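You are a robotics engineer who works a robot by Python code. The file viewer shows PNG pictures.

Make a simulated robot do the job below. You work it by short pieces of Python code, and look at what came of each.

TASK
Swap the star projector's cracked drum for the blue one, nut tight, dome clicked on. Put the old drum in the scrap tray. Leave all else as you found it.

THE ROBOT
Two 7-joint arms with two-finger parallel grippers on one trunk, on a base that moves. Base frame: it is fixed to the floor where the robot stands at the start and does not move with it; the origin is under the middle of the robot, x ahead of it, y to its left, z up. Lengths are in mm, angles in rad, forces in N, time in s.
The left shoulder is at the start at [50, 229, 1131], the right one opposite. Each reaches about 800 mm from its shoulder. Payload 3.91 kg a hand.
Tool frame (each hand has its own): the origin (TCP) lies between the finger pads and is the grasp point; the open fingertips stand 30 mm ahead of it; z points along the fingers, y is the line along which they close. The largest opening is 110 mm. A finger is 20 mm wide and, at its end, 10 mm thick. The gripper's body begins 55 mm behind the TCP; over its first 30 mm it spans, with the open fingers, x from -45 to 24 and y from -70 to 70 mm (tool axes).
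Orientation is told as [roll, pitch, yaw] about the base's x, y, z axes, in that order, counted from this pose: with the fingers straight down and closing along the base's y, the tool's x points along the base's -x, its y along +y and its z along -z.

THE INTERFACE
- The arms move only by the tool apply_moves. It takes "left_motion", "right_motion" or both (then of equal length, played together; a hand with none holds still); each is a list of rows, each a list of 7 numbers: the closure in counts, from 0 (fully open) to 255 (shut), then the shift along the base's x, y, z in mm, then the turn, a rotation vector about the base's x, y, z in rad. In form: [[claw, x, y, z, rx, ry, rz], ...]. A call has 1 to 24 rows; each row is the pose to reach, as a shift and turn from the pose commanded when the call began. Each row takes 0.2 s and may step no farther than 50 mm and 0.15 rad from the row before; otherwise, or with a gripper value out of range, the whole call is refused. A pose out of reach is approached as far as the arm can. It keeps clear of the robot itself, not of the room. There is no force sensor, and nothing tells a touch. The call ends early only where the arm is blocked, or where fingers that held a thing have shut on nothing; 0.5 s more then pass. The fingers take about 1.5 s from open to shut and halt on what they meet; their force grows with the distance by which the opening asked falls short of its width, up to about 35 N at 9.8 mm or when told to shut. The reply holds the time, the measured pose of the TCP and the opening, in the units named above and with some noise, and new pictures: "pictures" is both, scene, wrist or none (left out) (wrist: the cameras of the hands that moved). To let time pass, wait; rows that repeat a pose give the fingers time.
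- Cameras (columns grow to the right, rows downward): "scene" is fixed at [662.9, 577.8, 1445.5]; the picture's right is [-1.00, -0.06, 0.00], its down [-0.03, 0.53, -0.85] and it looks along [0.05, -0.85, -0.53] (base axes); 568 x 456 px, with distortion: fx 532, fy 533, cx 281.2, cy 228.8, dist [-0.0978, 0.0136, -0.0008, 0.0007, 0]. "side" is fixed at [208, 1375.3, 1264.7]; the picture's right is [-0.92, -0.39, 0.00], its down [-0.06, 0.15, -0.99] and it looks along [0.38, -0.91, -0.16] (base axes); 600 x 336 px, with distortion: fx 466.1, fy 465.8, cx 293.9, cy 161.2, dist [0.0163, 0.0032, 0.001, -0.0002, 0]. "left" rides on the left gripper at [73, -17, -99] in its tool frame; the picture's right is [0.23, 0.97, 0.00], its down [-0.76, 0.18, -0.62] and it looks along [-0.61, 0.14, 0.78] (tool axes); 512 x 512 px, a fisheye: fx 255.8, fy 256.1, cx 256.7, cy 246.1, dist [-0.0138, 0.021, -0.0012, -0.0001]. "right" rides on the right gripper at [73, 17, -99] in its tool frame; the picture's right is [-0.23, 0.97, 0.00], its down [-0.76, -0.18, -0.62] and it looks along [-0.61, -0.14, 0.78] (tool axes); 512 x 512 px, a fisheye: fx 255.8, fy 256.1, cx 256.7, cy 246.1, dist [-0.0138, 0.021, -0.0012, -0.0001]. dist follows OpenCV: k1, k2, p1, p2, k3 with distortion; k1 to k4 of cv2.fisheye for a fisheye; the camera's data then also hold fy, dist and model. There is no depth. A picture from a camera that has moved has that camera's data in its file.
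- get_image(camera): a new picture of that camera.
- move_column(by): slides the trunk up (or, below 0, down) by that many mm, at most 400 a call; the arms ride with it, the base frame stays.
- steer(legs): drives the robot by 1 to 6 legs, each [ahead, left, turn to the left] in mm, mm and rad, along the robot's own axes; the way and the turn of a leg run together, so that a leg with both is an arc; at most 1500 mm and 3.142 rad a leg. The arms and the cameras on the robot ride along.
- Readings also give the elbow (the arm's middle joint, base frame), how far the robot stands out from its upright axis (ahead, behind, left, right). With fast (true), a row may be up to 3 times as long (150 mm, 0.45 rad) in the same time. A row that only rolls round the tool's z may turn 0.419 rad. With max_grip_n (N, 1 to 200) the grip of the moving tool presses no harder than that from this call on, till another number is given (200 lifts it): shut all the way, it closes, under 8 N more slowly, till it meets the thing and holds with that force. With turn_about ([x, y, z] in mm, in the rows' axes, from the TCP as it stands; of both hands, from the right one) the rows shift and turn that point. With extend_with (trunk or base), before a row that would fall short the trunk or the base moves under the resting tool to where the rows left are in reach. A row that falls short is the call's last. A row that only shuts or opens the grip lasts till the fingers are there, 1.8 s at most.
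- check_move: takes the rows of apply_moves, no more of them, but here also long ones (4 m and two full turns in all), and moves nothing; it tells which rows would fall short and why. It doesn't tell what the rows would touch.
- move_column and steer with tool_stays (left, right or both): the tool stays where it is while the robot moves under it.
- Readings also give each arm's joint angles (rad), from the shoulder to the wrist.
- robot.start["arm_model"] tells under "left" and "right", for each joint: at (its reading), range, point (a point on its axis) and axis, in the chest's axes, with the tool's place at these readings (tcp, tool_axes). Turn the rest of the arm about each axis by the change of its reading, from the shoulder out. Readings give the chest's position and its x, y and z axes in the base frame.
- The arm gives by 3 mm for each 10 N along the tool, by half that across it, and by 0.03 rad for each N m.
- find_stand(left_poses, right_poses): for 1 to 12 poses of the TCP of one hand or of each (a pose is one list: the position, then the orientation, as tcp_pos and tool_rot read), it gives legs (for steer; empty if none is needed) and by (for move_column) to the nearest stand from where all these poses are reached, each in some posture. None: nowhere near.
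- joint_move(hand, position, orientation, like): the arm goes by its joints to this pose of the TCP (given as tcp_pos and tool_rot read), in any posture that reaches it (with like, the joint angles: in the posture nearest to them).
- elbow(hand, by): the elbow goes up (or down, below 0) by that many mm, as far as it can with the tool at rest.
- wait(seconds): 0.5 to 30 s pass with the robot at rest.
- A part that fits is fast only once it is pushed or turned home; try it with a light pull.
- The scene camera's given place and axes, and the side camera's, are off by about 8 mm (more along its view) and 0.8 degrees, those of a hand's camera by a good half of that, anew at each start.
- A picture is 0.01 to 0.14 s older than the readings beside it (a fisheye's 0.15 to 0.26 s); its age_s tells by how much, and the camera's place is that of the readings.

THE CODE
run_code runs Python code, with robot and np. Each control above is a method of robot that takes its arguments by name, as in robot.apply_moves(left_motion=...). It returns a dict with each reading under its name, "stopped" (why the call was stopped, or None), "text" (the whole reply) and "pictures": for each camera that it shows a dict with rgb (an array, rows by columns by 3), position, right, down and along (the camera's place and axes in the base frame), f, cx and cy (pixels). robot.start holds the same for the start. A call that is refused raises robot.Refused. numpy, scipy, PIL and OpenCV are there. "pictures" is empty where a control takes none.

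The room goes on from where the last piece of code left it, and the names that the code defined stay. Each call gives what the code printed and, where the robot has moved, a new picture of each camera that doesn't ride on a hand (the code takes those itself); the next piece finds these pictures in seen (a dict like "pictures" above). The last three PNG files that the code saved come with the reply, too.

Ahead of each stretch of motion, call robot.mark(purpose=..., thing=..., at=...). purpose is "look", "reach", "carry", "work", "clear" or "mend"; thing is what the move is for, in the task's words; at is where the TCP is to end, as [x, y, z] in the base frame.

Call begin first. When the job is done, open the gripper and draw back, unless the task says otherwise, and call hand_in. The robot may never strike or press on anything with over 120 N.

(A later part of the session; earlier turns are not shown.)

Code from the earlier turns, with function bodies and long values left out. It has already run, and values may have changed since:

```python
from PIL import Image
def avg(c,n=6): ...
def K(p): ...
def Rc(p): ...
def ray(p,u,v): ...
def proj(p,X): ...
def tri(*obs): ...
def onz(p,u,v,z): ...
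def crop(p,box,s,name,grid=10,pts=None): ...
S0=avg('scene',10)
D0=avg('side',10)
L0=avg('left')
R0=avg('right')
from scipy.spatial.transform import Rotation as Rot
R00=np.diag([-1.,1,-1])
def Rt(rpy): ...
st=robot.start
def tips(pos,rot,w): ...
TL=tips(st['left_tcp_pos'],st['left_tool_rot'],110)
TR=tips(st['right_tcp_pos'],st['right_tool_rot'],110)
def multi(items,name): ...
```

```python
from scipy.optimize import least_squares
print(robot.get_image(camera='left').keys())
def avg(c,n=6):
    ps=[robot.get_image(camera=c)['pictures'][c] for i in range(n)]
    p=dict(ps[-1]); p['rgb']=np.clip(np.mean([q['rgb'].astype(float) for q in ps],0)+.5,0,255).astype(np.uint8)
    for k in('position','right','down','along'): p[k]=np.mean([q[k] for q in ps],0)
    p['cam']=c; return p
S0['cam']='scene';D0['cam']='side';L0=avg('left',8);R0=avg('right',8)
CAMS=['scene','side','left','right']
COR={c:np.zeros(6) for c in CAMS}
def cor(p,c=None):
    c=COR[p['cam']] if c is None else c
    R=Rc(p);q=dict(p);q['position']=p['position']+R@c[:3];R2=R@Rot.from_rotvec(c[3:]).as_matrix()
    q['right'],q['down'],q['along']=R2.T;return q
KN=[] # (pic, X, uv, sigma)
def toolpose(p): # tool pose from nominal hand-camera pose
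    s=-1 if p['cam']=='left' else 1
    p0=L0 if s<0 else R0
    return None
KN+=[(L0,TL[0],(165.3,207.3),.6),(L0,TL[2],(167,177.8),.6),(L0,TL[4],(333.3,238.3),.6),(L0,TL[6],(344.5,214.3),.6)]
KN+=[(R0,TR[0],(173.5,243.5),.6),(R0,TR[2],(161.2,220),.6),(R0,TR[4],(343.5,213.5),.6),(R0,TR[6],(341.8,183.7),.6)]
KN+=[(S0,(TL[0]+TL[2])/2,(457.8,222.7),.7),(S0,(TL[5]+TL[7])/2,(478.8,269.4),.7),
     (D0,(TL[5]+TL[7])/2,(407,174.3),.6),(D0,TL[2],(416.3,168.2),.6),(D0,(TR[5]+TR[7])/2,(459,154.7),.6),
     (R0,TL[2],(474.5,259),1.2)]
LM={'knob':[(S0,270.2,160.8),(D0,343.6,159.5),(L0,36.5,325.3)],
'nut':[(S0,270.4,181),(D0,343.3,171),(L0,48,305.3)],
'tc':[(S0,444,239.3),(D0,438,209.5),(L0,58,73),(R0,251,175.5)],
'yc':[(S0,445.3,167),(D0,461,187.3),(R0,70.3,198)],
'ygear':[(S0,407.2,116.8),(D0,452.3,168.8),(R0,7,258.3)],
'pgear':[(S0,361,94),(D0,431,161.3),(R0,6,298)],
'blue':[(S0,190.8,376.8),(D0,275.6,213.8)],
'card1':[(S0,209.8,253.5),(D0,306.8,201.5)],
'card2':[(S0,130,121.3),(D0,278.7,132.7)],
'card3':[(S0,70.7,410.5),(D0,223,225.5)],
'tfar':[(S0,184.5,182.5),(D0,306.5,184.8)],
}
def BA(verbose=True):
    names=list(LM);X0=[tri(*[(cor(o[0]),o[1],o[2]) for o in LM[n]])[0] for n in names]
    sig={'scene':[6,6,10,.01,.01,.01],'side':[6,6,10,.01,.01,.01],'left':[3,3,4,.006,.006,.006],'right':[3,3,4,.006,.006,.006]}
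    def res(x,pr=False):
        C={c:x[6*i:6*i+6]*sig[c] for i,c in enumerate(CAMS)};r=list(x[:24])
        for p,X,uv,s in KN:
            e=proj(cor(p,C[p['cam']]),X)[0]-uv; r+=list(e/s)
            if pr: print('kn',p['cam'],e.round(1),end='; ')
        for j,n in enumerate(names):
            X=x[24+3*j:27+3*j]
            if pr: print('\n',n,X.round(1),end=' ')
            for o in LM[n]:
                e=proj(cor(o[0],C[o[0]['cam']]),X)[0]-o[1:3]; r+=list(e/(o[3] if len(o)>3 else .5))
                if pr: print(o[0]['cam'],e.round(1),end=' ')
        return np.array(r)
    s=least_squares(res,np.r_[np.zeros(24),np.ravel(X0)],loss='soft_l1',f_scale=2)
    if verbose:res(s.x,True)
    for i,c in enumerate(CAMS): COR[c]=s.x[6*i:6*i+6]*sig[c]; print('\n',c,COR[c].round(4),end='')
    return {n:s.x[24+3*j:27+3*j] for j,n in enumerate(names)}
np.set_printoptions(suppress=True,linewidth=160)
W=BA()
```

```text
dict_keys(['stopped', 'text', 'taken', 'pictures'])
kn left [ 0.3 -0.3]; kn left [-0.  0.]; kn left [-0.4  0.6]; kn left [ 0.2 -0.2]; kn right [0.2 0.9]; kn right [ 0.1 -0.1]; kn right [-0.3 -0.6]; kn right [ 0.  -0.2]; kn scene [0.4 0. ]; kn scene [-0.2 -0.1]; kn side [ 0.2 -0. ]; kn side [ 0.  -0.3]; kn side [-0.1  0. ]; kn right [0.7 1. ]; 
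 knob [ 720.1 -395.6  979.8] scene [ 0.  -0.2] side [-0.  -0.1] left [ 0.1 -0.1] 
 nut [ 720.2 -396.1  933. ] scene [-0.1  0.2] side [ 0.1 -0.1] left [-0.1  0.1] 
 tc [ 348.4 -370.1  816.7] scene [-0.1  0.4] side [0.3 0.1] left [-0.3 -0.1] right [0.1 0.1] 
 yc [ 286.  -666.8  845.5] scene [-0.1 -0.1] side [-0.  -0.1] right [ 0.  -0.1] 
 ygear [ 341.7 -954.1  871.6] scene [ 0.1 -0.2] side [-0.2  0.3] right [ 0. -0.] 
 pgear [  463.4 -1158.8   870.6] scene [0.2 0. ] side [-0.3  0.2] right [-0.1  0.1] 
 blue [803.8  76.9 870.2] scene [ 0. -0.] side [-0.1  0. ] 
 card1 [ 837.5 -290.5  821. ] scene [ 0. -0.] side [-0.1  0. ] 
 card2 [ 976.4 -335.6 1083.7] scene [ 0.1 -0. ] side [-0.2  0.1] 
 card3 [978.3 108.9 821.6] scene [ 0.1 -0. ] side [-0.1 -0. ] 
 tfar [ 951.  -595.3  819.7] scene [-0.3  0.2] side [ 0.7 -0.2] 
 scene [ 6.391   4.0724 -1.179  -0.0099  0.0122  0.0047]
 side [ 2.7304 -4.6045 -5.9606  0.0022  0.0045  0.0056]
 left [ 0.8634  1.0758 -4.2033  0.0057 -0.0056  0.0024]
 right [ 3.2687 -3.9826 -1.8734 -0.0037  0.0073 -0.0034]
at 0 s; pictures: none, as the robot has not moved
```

```python
def circ(c,r,z,n=60):
    a=np.linspace(0,2*np.pi,n,endpoint=False);return np.c_[c[0]+r*np.cos(a),c[1]+r*np.sin(a),np.full(n,z)]
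PC=np.array([720.2,-395.8]);BC=W['blue'][:2]
prof=[(70,819),(72,840),(66,873),(27,870),(27,921),(12.5,933),(12.5,921),(14,980),(14,972),(14,958)]
pts=np.vstack([circ(PC,r,z,int(12+r)) for r,z in prof]+[circ(BC,27,870),circ(BC,27,819)])
crop(S0,(220,145,330,255),9,'a.png',pts=proj(cor(S0),pts))
crop(D0,(255,145,375,240),9,'b.png',pts=proj(cor(D0),pts))
crop(S0,(160,350,230,425),12,'c.png',pts=proj(cor(S0),pts))
for uv in [(248,273),(319,292),(281,353),(203,328)]: print(onz(cor(S0),*uv,852))
print(onz(cor(S0),373,455,818), onz(cor(D0),21,251,818), onz(cor(D0),137,333,818))
```

```text
[ 749.2 -189.5  852. ]
[ 620.5 -141.1  852. ]
[680.3   6.9 852. ]
[807.5 -41.5 852. ]
[551.5 155.1 818. ] [1386.   510.1  818. ] [782.  743.3 818. ]
at 0 s; pictures: a.png, b.png, c.png
```

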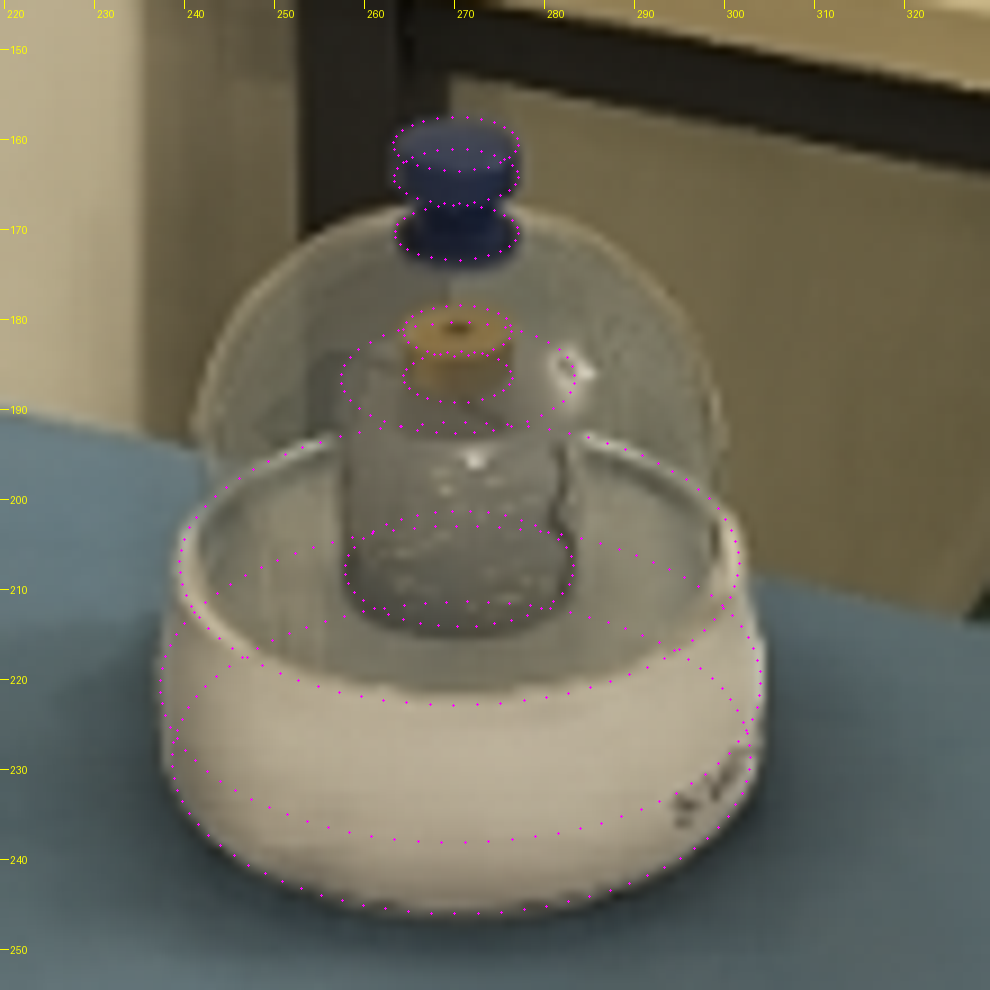

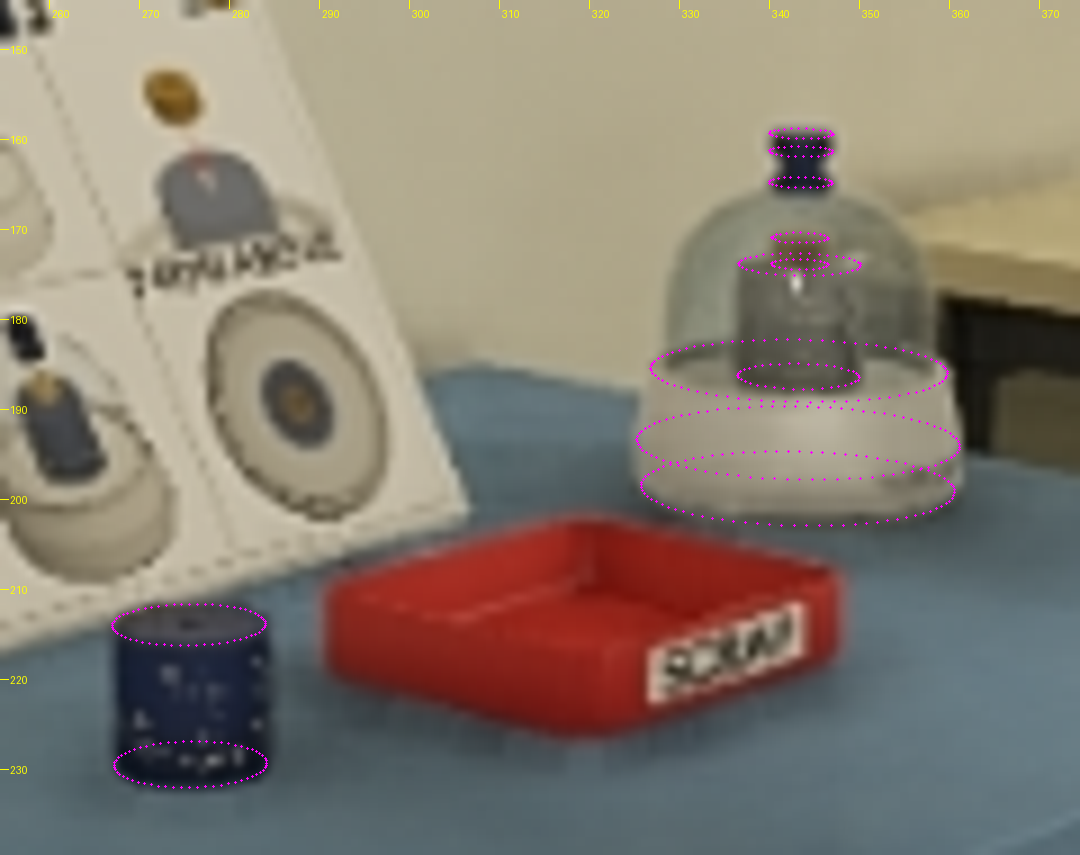

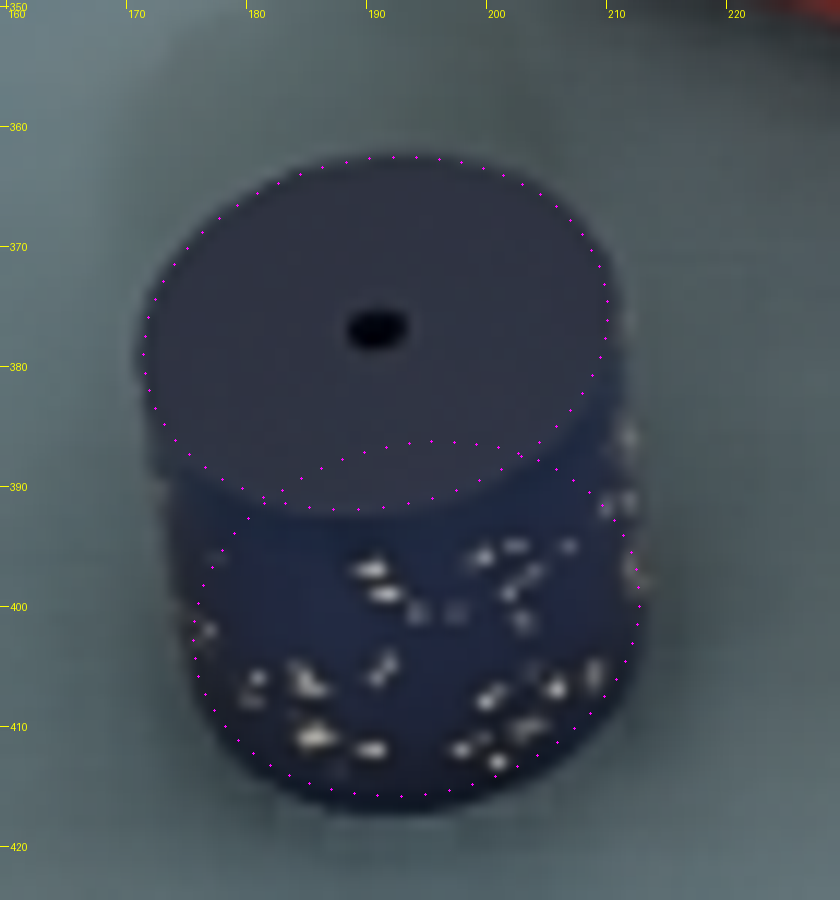

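```python
print(tri((cor(L0),247,22),(cor(R0),327,60)),tri((cor(L0),360,55),(cor(R0),423,57)))
crop(D0,(400,0,600,336),3,'a.png',grid=20)
yw=-0.372
for L,R in [([[720,-396,900,0,0,-0.9],[720,-396,1000,0,0,-0.9],[804,77,860,0,0,yw],[714,-91,870,0,0,yw]],[[720,-396,945,0,0,yw],[720,-396,1080,0,0,yw],[520,-330,940,0,0,yw]]),
            (None,[[720,-396,945,0,0,yw],[720,-396,1080,0,0,yw],[520,-330,940,0,0,yw],[804,77,860,0,0,yw]]),
            ([[720,-396,945,0,0,yw],[720,-396,1080,0,0,yw],[520,-330,940,0,0,yw],[804,77,860,0,0,yw]],None)]:
    kw={}
    if L:kw['left_poses']=L
    if R:kw['right_poses']=R
    print(robot.find_stand(**kw)['text'])
```

```text
(array([ 201. , -141.8,  460.1]), [1.0, 1.0]) (array([198.7, 150.5, 464.2]), [2.7, 2.7])
legs: None
by: None
legs: [[300.0, 75.0, 0.0], [0.0, 0.0, 0.262]]
by: 0.0
legs: [[150.0, -75.0, 0.0], [0.0, 0.0, -1.571]]
by: 0.0
at 0 s; pictures: scene, side, a.png
```

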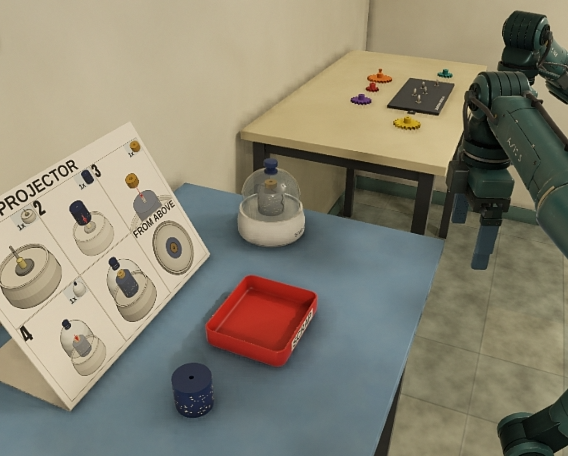

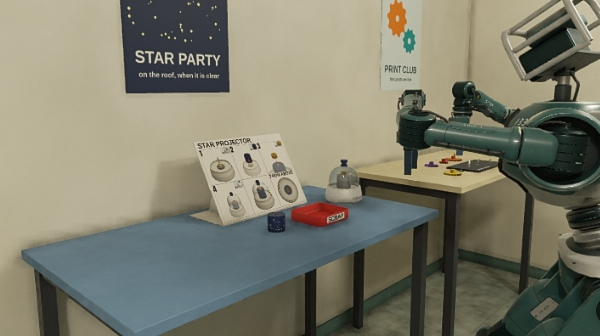

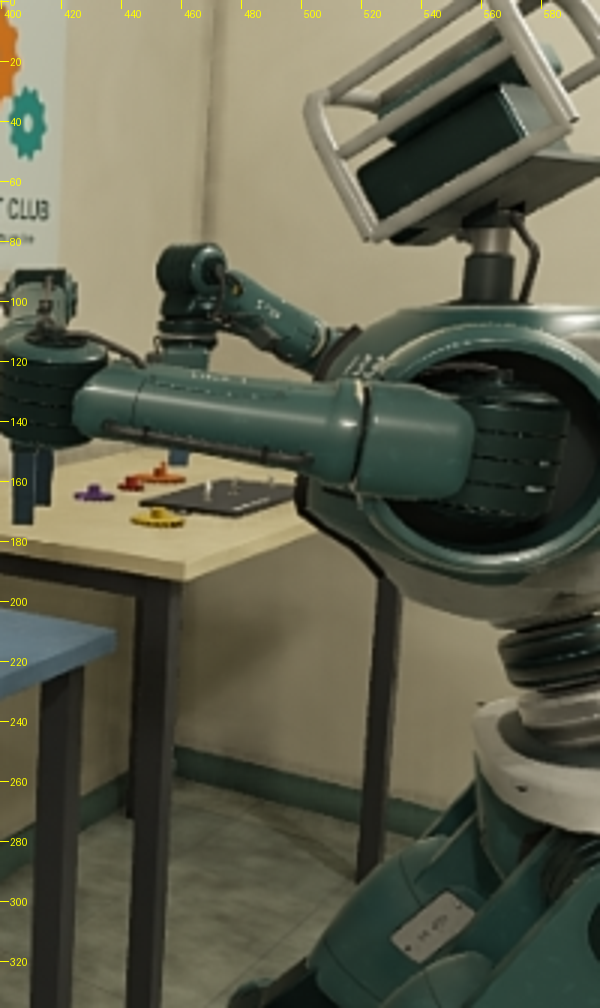

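```python
TC=np.array([348.4,-370.1]);ea=np.array([0.363,0.932]);ed=np.array([0.932,-0.363])
def tab(X): X=np.array(X)[:2]-TC; return np.array([X@ed,X@ea]).round(0)
for uv in[(197,79),(194,85),(190,75)]: X=onz(cor(L0),*uv,0);print(X,tab(X))
for uv in[(258,113),(266,113)]: X=onz(cor(R0),*uv,0);print(X,tab(X))
# robot front profile from side camera, at y = 0..150
for uv,y in[((558,235),60),((558,262),60),((545,280),140),((520,295),140),((498,165),0),((527,190),0)]:
    o,d=ray(cor(D0),*uv);print(uv,(o+d*(y-o[1])/d[1]).round())
AM=robot.start['arm_model']
def fk(h,q):
    m=AM[h];R=np.eye(3);t=np.zeros(3);pts=[]
    for i in range(7):
        a=np.array(m['axis'][i]);p=np.array(m['point'][i]);pts.append(R@p+t)
        Ri=Rot.from_rotvec(a/np.linalg.norm(a)*(q[i]-m['at'][i])).as_matrix()
        t=t+R@(p-Ri@p);R=R@Ri
    return R@np.array(m['tcp'])+t,R@np.array(m['tool_axes']).T,pts
for q4 in(0.035,0.15,0.3,0.5,0.7,0.9,1.1):
    q=list(AM['left']['at']);q[3]=q4;_,_,p=fk('left',q);print(q4,np.linalg.norm(p[5]-p[1]).round())
for z in (945,1040):
  print(robot.find_stand(left_poses=[[720,-396,z,0,0,-0.9]],right_poses=[[720,-396,z,0,0,-.4]])['text'])
```

```text
[ 395.9 -334.     0. ] [31. 51.]
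[ 424.3 -342.6    0. ] [61. 53.]
[ 381.7 -367.5    0. ] [30. 15.]
[ 387.3 -361.1    0. ] [33. 23.]
[ 394.8 -326.6    0. ] [27. 57.]
(558, 235) [ 20.  60. 891.]
(558, 262) [ 15.  60. 820.]
(545, 280) [ 50. 140. 797.]
(520, 295) [102. 140. 749.]
(498, 165) [ 167.    0. 1053.]
(527, 190) [ 92.   0. 990.]
0.035 611.0
0.15 611.0
0.3 609.0
0.5 601.0
0.7 587.0
0.9 567.0
1.1 541.0
legs: None
by: None
legs: None
by: None
at 0 s; pictures: scene, side
```

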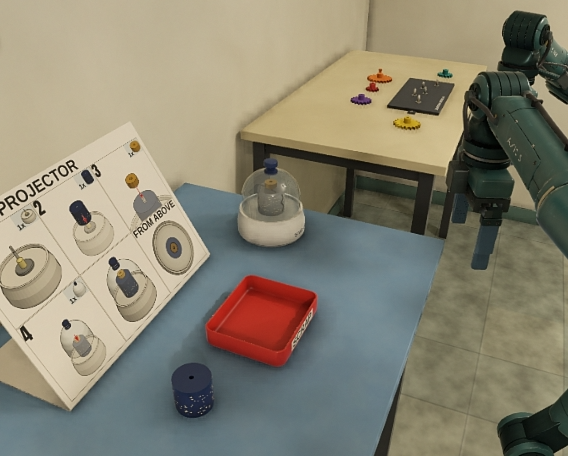

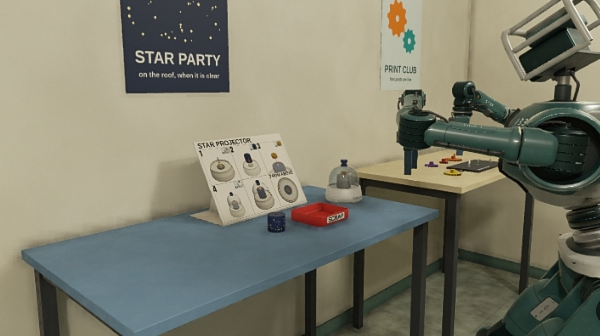

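```python
def fs(L=None,R=None):
    kw={}
    if L:kw['left_poses']=L
    if R:kw['right_poses']=R
    r=robot.find_stand(**kw);l=r.get('legs')
    print(L,R,'->',l,r.get('by'),tab(l[0][:2]) if l else None)
def T(d,a,z,y=-0.372): p=TC+d*ed+a*ea;return [round(p[0]),round(p[1]),z,0,0,y]
for d in(250,300,350,400,450,500): fs([T(d,830,940)],[T(d,370,940)])
for d in(100,200,250,300,356): fs([T(356,111,940,-0.9)],[T(d,-60,940)])
for a in(500,400,300,250,200): fs([T(300,a,940,-0.9)],[T(356,111,940)])
fs([T(250,111,940,-0.9)],[T(250,111,940)])
fs([T(300,111,940,-0.9)],[T(300,111,940)])
```

```text
[[883, 313, 940, 0, 0, -0.372]] [[716, -116, 940, 0, 0, -0.372]] -> [[375.0, 225.0, 0.0]] 0.0 [-191.  564.]
[[929, 295, 940, 0, 0, -0.372]] [[762, -134, 940, 0, 0, -0.372]] -> [[375.0, 150.0, 0.0], [0.0, 0.0, -0.262]] 0.0 [-164.  494.]
[[976, 276, 940, 0, 0, -0.372]] [[809, -152, 940, 0, 0, -0.372]] -> [[375.0, 150.0, 0.0], [0.0, 0.0, -0.262]] 0.0 [-164.  494.]
[[1022, 258, 940, 0, 0, -0.372]] [[856, -170, 940, 0, 0, -0.372]] -> [[450.0, 300.0, 0.0], [0.0, 0.0, -0.262]] 0.0 [-149.  661.]
[[1069, 240, 940, 0, 0, -0.372]] [[902, -189, 940, 0, 0, -0.372]] -> [[450.0, 300.0, 0.0], [0.0, 0.0, -0.262]] 0.0 [-149.  661.]
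[[1116, 222, 940, 0, 0, -0.372]] [[949, -207, 940, 0, 0, -0.372]] -> None None None
[[720, -396, 940, 0, 0, -0.9]] [[420, -462, 940, 0, 0, -0.372]] -> [[75.0, -450.0, 0.0], [0.0, 0.0, -0.524]] 100.0 [-226. -174.]
[[720, -396, 940, 0, 0, -0.9]] [[513, -499, 940, 0, 0, -0.372]] -> [[75.0, -450.0, 0.0], [0.0, 0.0, -0.524]] 100.0 [-226. -174.]
[[720, -396, 940, 0, 0, -0.9]] [[560, -517, 940, 0, 0, -0.372]] -> None None None
[[720, -396, 940, 0, 0, -0.9]] [[606, -535, 940, 0, 0, -0.372]] -> None None None
[[720, -396, 940, 0, 0, -0.9]] [[658, -555, 940, 0, 0, -0.372]] -> None None None
[[810, -13, 940, 0, 0, -0.9]] [[720, -396, 940, 0, 0, -0.372]] -> [[300.0, 0.0, 0.0], [0.0, 0.0, -0.262]] 0.0 [-179.  327.]
[[773, -106, 940, 0, 0, -0.9]] [[720, -396, 940, 0, 0, -0.372]] -> [[300.0, 0.0, 0.0], [0.0, 0.0, -0.262]] 0.0 [-179.  327.]
[[737, -199, 940, 0, 0, -0.9]] [[720, -396, 940, 0, 0, -0.372]] -> [[300.0, 0.0, 0.0], [0.0, 0.0, -0.262]] 0.0 [-179.  327.]
[[719, -246, 940, 0, 0, -0.9]] [[720, -396, 940, 0, 0, -0.372]] -> [[300.0, 0.0, 0.0], [0.0, 0.0, -0.524]] 0.0 [-179.  327.]
[[701, -293, 940, 0, 0, -0.9]] [[720, -396, 940, 0, 0, -0.372]] -> [[300.0, 0.0, 0.0], [0.0, 0.0, -0.524]] 0.0 [-179.  327.]
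[[622, -357, 940, 0, 0, -0.9]] [[622, -357, 940, 0, 0, -0.372]] -> [[300.0, 0.0, 0.0], [0.0, 0.0, -0.524]] -100.0 [-179.  327.]
[[668, -376, 940, 0, 0, -0.9]] [[668, -376, 940, 0, 0, -0.372]] -> None None None
at 0 s; pictures: scene, side
```

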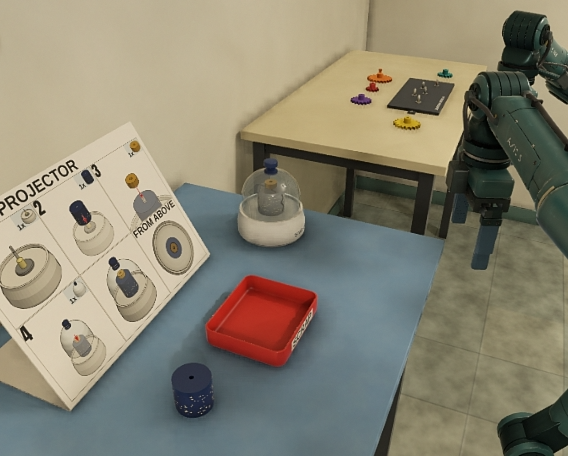

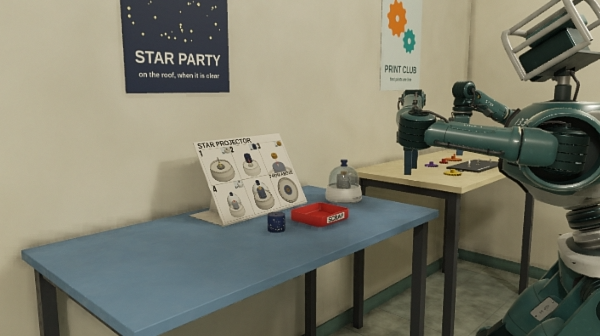

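```python
def rel(s,x,y,z):
    c,sn=np.cos(s[2]),np.sin(s[2]);return [round(s[0]+c*x-sn*y),round(s[1]+sn*x+c*y),z,0,0,s[2]]
for s in[(300,0,-0.785),(300,0,-1.047),(375,150,-0.785),(375,150,-1.047),(0,0,-0.785)]:
    print(s)
    fs([rel(s,540,0,1000),rel(s,540,460,1100),rel(s,150,740,1000)],[rel(s,540,0,1000),rel(s,540,-460,1000),rel(s,150,-740,1000)])
```

```text
(300, 0, -0.785)
[[682, -382, 1000, 0, 0, -0.785], [1007, -56, 1100, 0, 0, -0.785], [929, 417, 1000, 0, 0, -0.785]] [[682, -382, 1000, 0, 0, -0.785], [357, -707, 1000, 0, 0, -0.785], [-117, -629, 1000, 0, 0, -0.785]] -> None None None
(300, 0, -1.047)
[[570, -468, 1000, 0, 0, -1.047], [968, -238, 1100, 0, 0, -1.047], [1016, 240, 1000, 0, 0, -1.047]] [[570, -468, 1000, 0, 0, -1.047], [172, -698, 1000, 0, 0, -1.047], [-266, -500, 1000, 0, 0, -1.047]] -> None None None
(375, 150, -0.785)
[[757, -232, 1000, 0, 0, -0.785], [1082, 94, 1100, 0, 0, -0.785], [1004, 567, 1000, 0, 0, -0.785]] [[757, -232, 1000, 0, 0, -0.785], [432, -557, 1000, 0, 0, -0.785], [-42, -479, 1000, 0, 0, -0.785]] -> None None None
(375, 150, -1.047)
[[645, -318, 1000, 0, 0, -1.047], [1043, -88, 1100, 0, 0, -1.047], [1091, 390, 1000, 0, 0, -1.047]] [[645, -318, 1000, 0, 0, -1.047], [247, -548, 1000, 0, 0, -1.047], [-191, -350, 1000, 0, 0, -1.047]] -> None None None
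(0, 0, -0.785)
[[382, -382, 1000, 0, 0, -0.785], [707, -56, 1100, 0, 0, -0.785], [629, 417, 1000, 0, 0, -0.785]] [[382, -382, 1000, 0, 0, -0.785], [57, -707, 1000, 0, 0, -0.785], [-417, -629, 1000, 0, 0, -0.785]] -> [[75.0, -150.0, 0.0], [0.0, 0.0, -0.262]] 0.0 [-335.  106.]
at 0 s; pictures: scene, side
```

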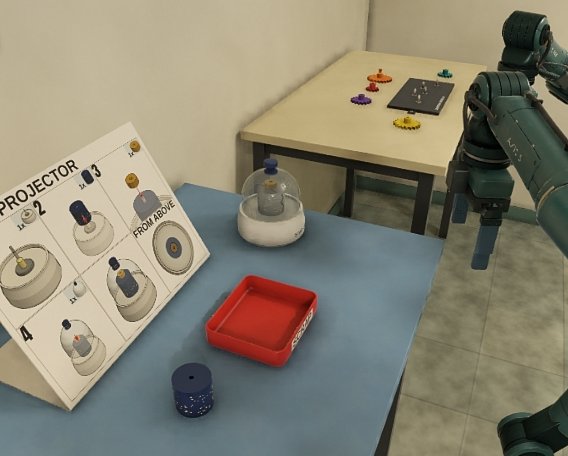

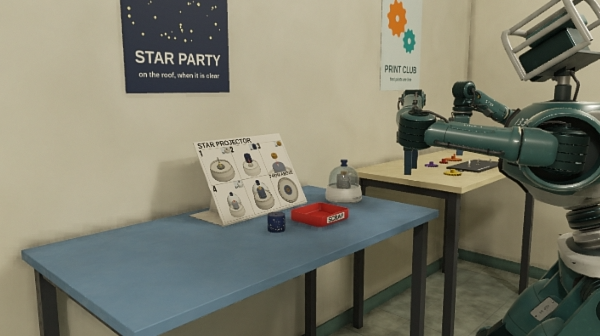

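```python
def fs(L=None,R=None):
    kw={}
    if L:kw['left_poses']=L
    if R:kw['right_poses']=R
    r=robot.find_stand(**kw);l=r.get('legs')
    print('   ->',l,r.get('by'),tab(l[0][:2]) if l else None)
for s in[(-150,150,-0.785),(-150,150,-1.047),(300,0,-0.524),(300,0,-0.785),(300,0,-1.047),(225,-75,-.524),(375,75,-.262)]:
    print(s)
    r=520
    LL=[rel(s,50+r*np.cos(a),229+r*np.sin(a),1000) for a in(-.3,.6,1.5)]
    RR=[rel(s,50+r*np.cos(a),-229-r*np.sin(a),1000) for a in(-.3,.6,1.5)]
    fs(LL,RR)
```

```text
(-150, 150, -0.785)
   -> [[-75.0, 75.0, 0.0], [0.0, 0.0, -0.524]] 0.0 [-556.  261.]
(-150, 150, -1.047)
   -> [[-150.0, 150.0, 0.0], [0.0, 0.0, -1.047]] 100.0 [-653.  304.]
(300, 0, -0.524)
   -> [[300.0, 0.0, 0.0], [0.0, 0.0, -0.524]] 100.0 [-179.  327.]
(300, 0, -0.785)
   -> None None None
(300, 0, -1.047)
   -> None None None
(225, -75, -0.524)
   -> None None None
(375, 75, -0.262)
   -> None None None
at 0 s; pictures: scene, side
```

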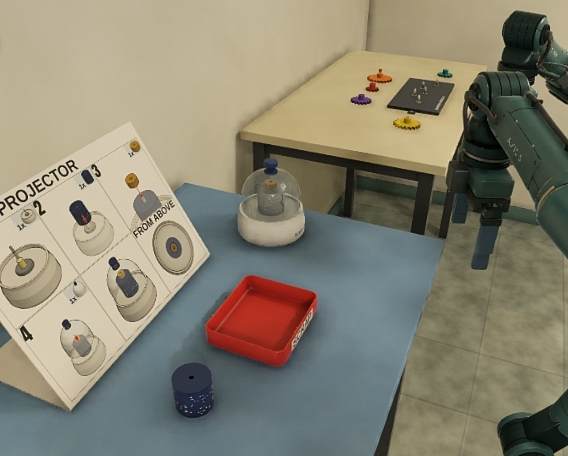

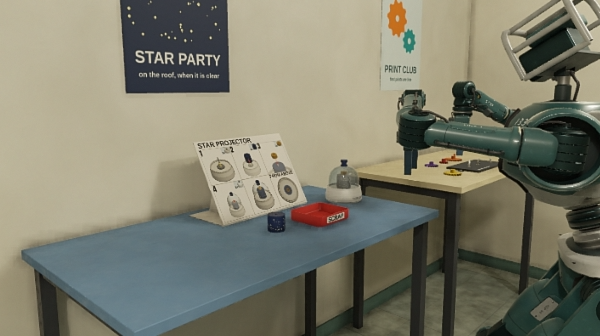

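```python
th=-0.715;V=np.array([[np.sin(th),-(1-np.cos(th))],[1-np.cos(th),np.sin(th)]])/th
al=np.linalg.solve(V,np.array([290,-17])-np.array([0.5,-2]));print(al)
robot.mark(purpose='reach',thing='dome',at=[272,-467,1066])
r=robot.steer(legs=[[float(al[0]),float(al[1]),th]])
print(r['text']);last=r
```

```text
[282.42281634  89.1407932 ]
time_s: 2.6
left_tcp_pos: [544.9, -349.1, 1039.2]
left_tool_rot: [-0.001, 0.001, -0.737]
left_width: 110.0
left_joint angles: [1.667, 0.031, -1.368, 1.473, 1.648, -1.784, 1.461]
left_elbow: [700.2, -98.4, 1165.1]
right_tcp_pos: [259.5, -471.4, 1066.9]
right_tool_rot: [0.0, 0.001, -0.74]
right_width: 109.8
right_joint angles: [0.836, 1.485, -0.3, 2.278, -1.246, 2.011, -2.313]
right_elbow: [-10.1, -478.4, 1123.3]
trunk travel left (down, up): [-351.0, 152.0]
robot x, y, heading: [287.0, -20.8, -0.736]
stands out: [456.0, 295.0, 295.0, 603.0]
chest position: [286.7, -22.0, 1130.3]
chest axes: [[0.7402, -0.6724, -0.0001], [0.6724, 0.7402, -0.0001], [0.0001, 0.0, 1.0]]
at 3 s; pictures: scene, side
```

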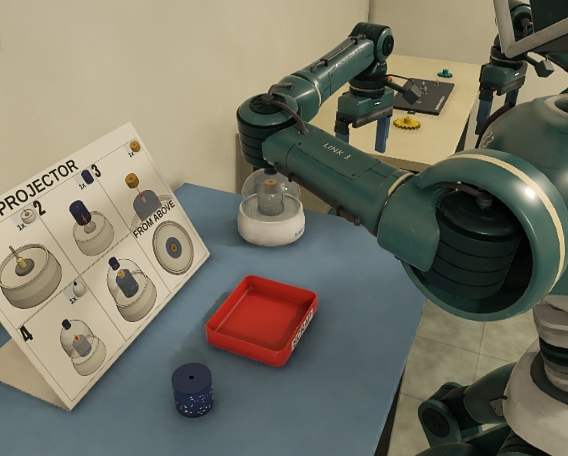

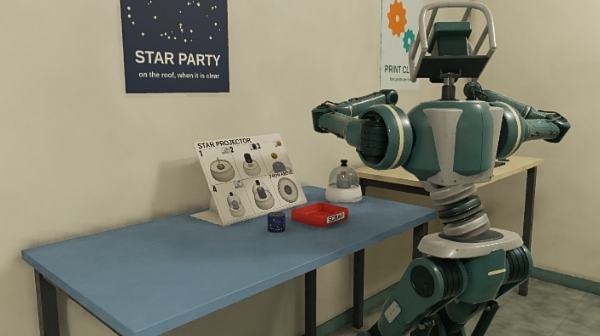

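```python
def Rtc(h):
    s=1 if h=='left' else -1
    r=np.array([0.2273*s,0.9738,0]);a=np.array([-0.6075,0.1418*s,0.7815]);r/=np.linalg.norm(r);a-=r*(a@r);a/=np.linalg.norm(a)
    return np.array([r,np.cross(a,r),a]).T
def ptc(h): return np.array([73,-17 if h=='left' else 17,-99.])
def toolpose(p):
    h=p['cam'];R=Rot.from_matrix(Rc(p)@Rtc(h).T).as_matrix();return p['position']-R@ptc(h),R
def rpy(R): return Rot.from_matrix(R@R00.T).as_euler('xyz')
L1=avg('left',12);R1=avg('right',12)
CMD={}
for p in(L1,R1):
    t,R=toolpose(p);print(t.round(2),rpy(R).round(4));CMD[p['cam']]=np.r_[0,t,rpy(R)]
print([robot.get_image(camera='left')['pictures']['left']['position'] for i in range(4)])
def cl(w): return float(np.clip((110-w)/110*255,0,255))
# state: [claw,x,y,z,roll,pitch,yaw]
def WP(w,x,y,z,yaw,roll=0,pitch=0): return np.array([cl(w),x,y,z,roll,pitch,yaw],float)
def dense(h,wps,blend=30):
    P=[CMD[h].copy()]+[np.array(w,float) for w in wps];out=[P[0]]
    for i in range(1,len(P)):
        if i==len(P)-1: out+=list(np.linspace(out[-1],P[i],60)[1:]);break
        l0=np.linalg.norm((P[i]-P[i-1])[1:4]);l1=np.linalg.norm((P[i+1]-P[i])[1:4])
        a=P[i]+(P[i-1]-P[i])*min(.5,blend/max(l0,1e-6));b=P[i]+(P[i+1]-P[i])*min(.5,blend/max(l1,1e-6))
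        out+=list(np.linspace(out[-1],a,60)[1:]);out+=[(1-t)**2*a+2*t*(1-t)*P[i]+t*t*b for t in np.linspace(0,1,30)[1:]]
    return np.array(out)
def cost(D,v,w):
    d=np.diff(D,axis=0);return np.r_[0,np.cumsum(np.maximum(np.maximum(np.linalg.norm(d[:,1:4],axis=1)/v,np.linalg.norm(d[:,4:],axis=1)/w),1e-9))]
def sample(D,c,n):
    wt=np.ones(n)
    if n>=3: wt[0]=wt[-1]=.5
    s=np.cumsum(wt)/wt.sum()*c[-1];return np.array([np.interp(s,c,D[:,k]) for k in range(7)]).T
def torows(s0,S):
    R0_=Rot.from_euler('xyz',s0[4:])
    return [[int(round(s[0]))]+[float(v) for v in s[1:4]-s0[1:4]]+[float(v) for v in (Rot.from_euler('xyz',s[4:])*R0_.inv()).as_rotvec()] for s in S]
def show(r,hs=('left','right')):
    print('t',r['time_s'],'stopped',r['stopped'],'chest',r.get('chest position'))
    for h in hs: print(h,'cmd',CMD[h][1:].round(3),'| pos',r[h+'_tcp_pos'],r[h+'_tool_rot'],'w',r[h+'_width'],'q',r[h+'_joint angles'],'elb',r[h+'_elbow'])
    keys=('time_s','left_','right_','trunk travel','robot x','stands out','chest ')
    ex=[l for l in r['text'].split('\n') if not l.startswith(keys)]
    if ex: print(ex)
def play(SS,quiet=False,**kw):
    global last
    n=len(next(iter(SS.values())))
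    for i in range(0,n,24):
        r=robot.apply_moves(**{h+'_motion':torows(CMD[h],S[i:i+24]) for h,S in SS.items()},**kw);last=r
        for h,S in SS.items(): CMD[h]=np.array(S[i:i+24][-1],float)
        if r['stopped']: show(r,SS);raise RuntimeError('stopped: '+str(r['stopped']))
    if not quiet: show(r,SS)
    return r
def plan(left=None,right=None,v=45,w=.14,blend=30):
    DD={h:dense(h,x,blend) for h,x in(('left',left),('right',right)) if x is not None}
    CC={h:cost(D,v,w) for h,D in DD.items()};m=max(c[-1] for c in CC.values())
    n=int(np.ceil(m)) if m<=2 else int(np.ceil(m+1));n=max(n,1)
    return {h:sample(DD[h],CC[h],n) for h in DD}
def go(left=None,right=None,v=45,w=.14,blend=30,**kw): return play(plan(left,right,v,w,blend),**kw)
def chk(h,wps): print(h,robot.check_move(**{h+'_motion':torows(CMD[h],wps)})['text'])
chk('left',[WP(80,650,-165,1040,-.3),WP(80,720,-396,1020,-.74),WP(80,720,-396,905,-.74),WP(80,720,-396,1020,-.74),WP(80,714,-91,1000,-.5),WP(80,714,-91,860,-.5),WP(80,714,-91,950,-.5),WP(80,804,77,950,-.5),WP(80,804,77,860,-.5)])
print(robot.check_move(left_motion=torows(CMD['left'],[WP(80,650,-165,1040,-.3)]*6),right_motion=torows(CMD['right'],[WP(60,720,-396,1035,-.74),WP(60,720,-396,945,-.74),WP(60,720,-396,1090,-.74),WP(60,502,-333,1090,-.74),WP(60,502,-333,935,-.74),WP(60,502,-333,1000,-.74)]))['text'])
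```

```text
[ 544.26 -347.68 1039.02] [ 0.0008 -0.0001 -0.7365]
[ 260.43 -472.07 1065.21] [ 0.0007  0.0025 -0.738 ]
[array([ 478.7, -311.3, 1138. ]), array([ 478.7, -311.3, 1138. ]), array([ 478.7, -311.3, 1138. ]), array([ 478.7, -311.3, 1138. ])]
left every row is in reach
every row is in reach
at 3 s; pictures: scene, side
```

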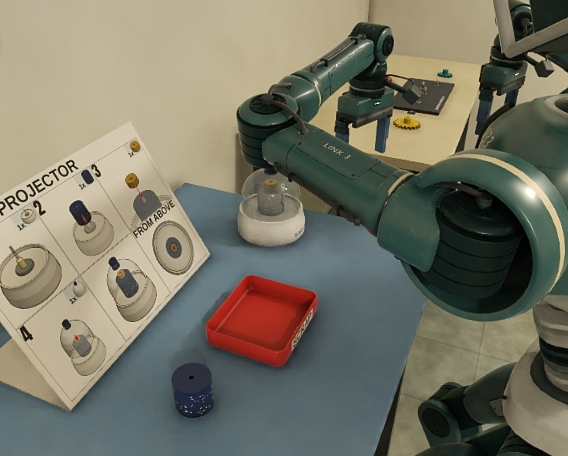

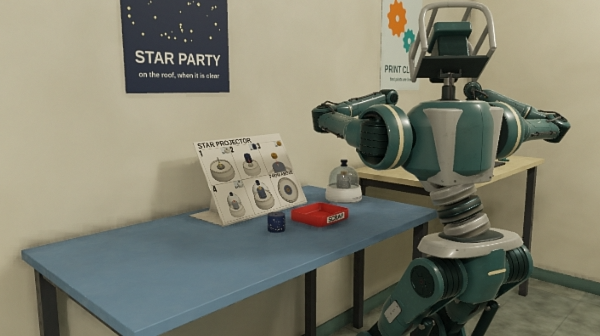

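```python
CMD['left']=np.array([0,544.4,-348.7,1039.2,0,0,-.7372]);CMD['right']=np.array([0,259.8,-471.9,1066.1,0,0,-.7378])
def both(a,b,da=0,db=0):
    A=np.array([CMD['left']]*da+list(a['left']));B=np.array([CMD['right']]*db+list(b['right']));n=max(len(A),len(B))
    pad=lambda S:np.array(list(S)+[S[-1]]*(n-len(S)))
    return {'left':pad(A),'right':pad(B)}
LOG=[]
def snap(h,n=6):
    p=avg(h,n);t,R=toolpose(p);LOG.append((h,CMD[h].copy(),t,rpy(R)));p['cmd']=CMD[h].copy();p['meas']=(t,R);return p
robot.mark(purpose='reach',thing='dome',at=[720,-396,1035])
play(both(plan(left=[WP(110,655,-160,1039.2,-.3)]),plan(right=[WP(60,720,-396,1035,-.7378)])))
L2=snap('left');R2=snap('right')
crop(L2,(0,0,512,512),2,'a.png',grid=50);crop(R2,(0,0,512,512),2,'b.png',grid=50)
```

```text
t 5.8 stopped None chest [287.8, -20.8, 1133.9]
left cmd [ 655.  -160.  1039.2    0.     0.    -0.3] | pos [656.3, -160.8, 1038.9] [-0.002, 0.0, -0.305] w 110.0 q [1.674, 0.754, -1.358, 2.089, 1.78, -1.777, 1.799] elb [791.1, 101.4, 1157.6]
right cmd [ 720.    -396.    1035.       0.       0.      -0.738] | pos [716.5, -395.5, 1034.9] [-0.001, 0.001, -0.742] w 59.0 q [1.714, -0.054, -1.491, 0.766, -1.524, 1.724, -2.309] elb [421.4, -400.3, 1177.9]
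["left joints allow a turn about the tool's z of: [4.712, -1.222]", "right joints allow a turn about the tool's z of: [5.236, -0.698]"]
at 6 s; pictures: scene, side, a.png, b.png
```

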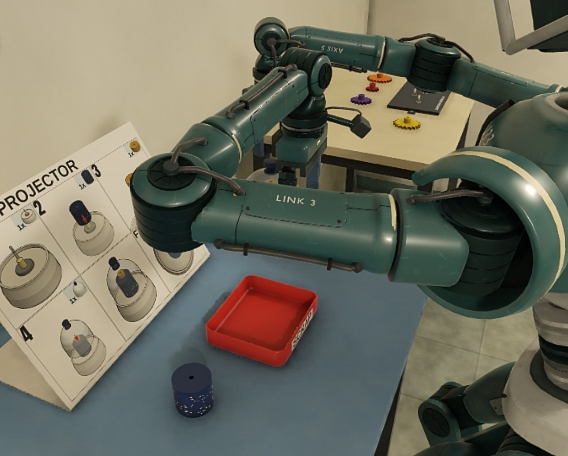

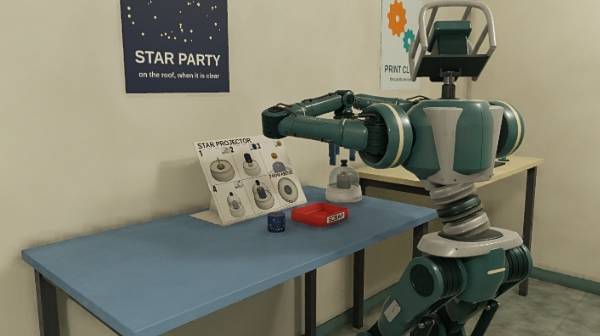

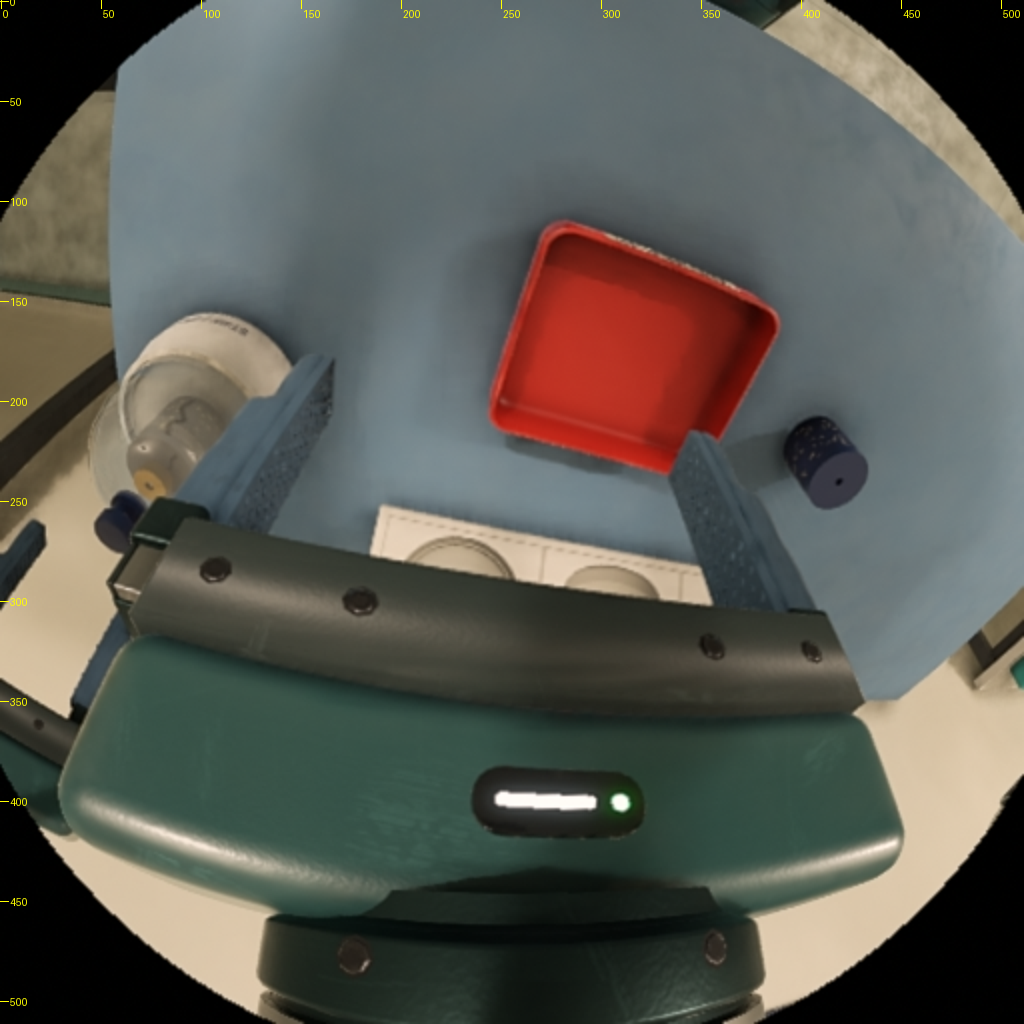

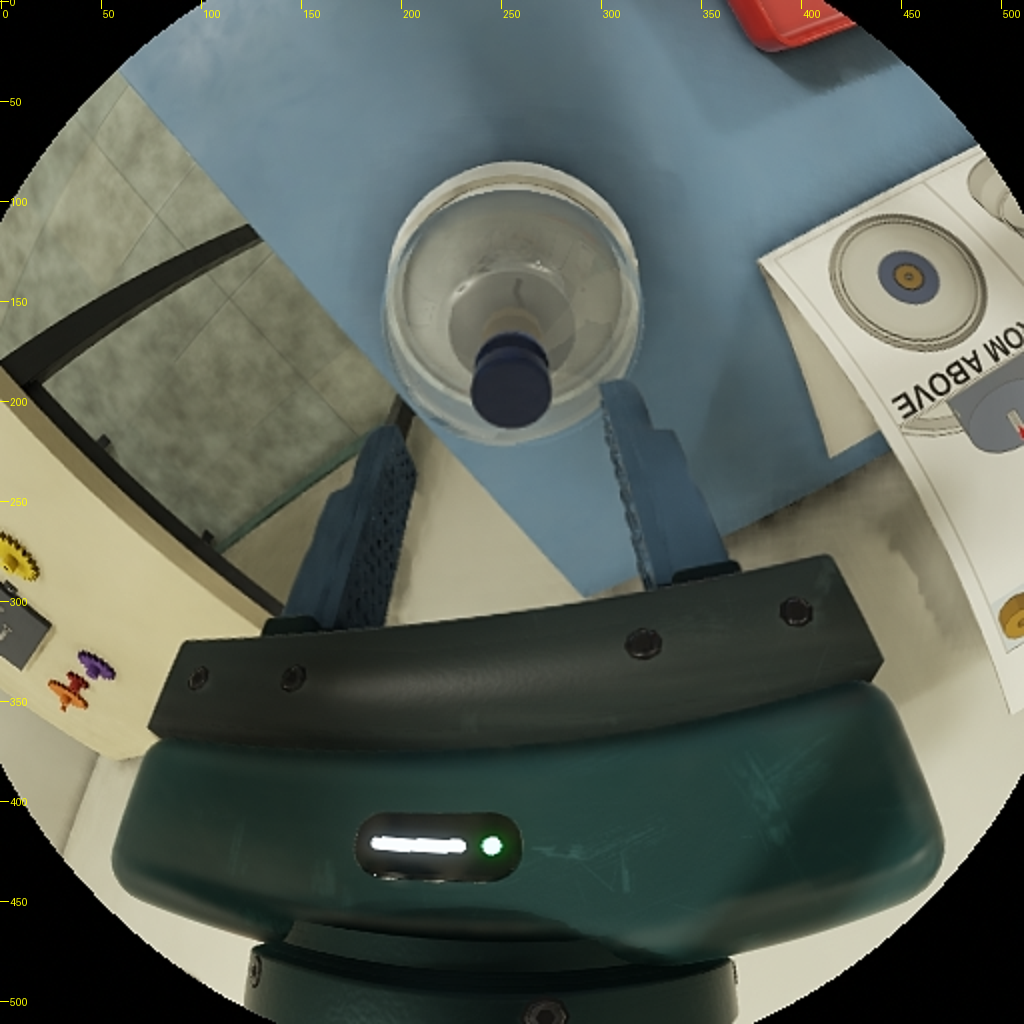

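```python
for l in LOG: print(l[0],l[1][1:].round(3),l[2].round(1),l[3].round(4))
prof=[(72,840),(66,873),(27.7,921),(14,980)]
pts=np.vstack([circ(PC,r,z,int(12+r)) for r,z in prof])
crop(R2,(175,70,335,245),6,'a.png',pts=np.r_[proj(cor(R2),pts),proj(cor(R2),tips(R2['meas'][0],rpy(R2['meas'][1]),59.5))])
LMp=np.array(list(W.values()))
multi([(L2,(40,200,110,290),8,dict(pts=proj(cor(L2),LMp))),(L2,(385,200,440,260),8,dict(pts=proj(cor(L2),LMp))),(L2,(175,240,210,275),8,dict(pts=proj(cor(L2),LMp)))],'b.png')
multi([(R2,(0,260,70,360),8,dict(pts=proj(cor(R2),LMp))),(R2,(365,110,400,150),8,dict(pts=proj(cor(R2),LMp))),(R2,(275,280,310,315),8,dict(pts=proj(cor(R2),LMp))),(R2,(482,335,512,370),8,dict(pts=proj(cor(R2),LMp)))],'c.png')
```

```text
left [ 655.  -160.  1039.2    0.     0.    -0.3] [ 655.  -160.6 1038. ] [-0.0014  0.002  -0.3043]
right [ 720.    -396.    1035.       0.       0.      -0.738] [ 718.1 -395.6 1033.6] [-0.0006  0.002  -0.7414]
at 6 s; pictures: a.png, b.png, c.png
```

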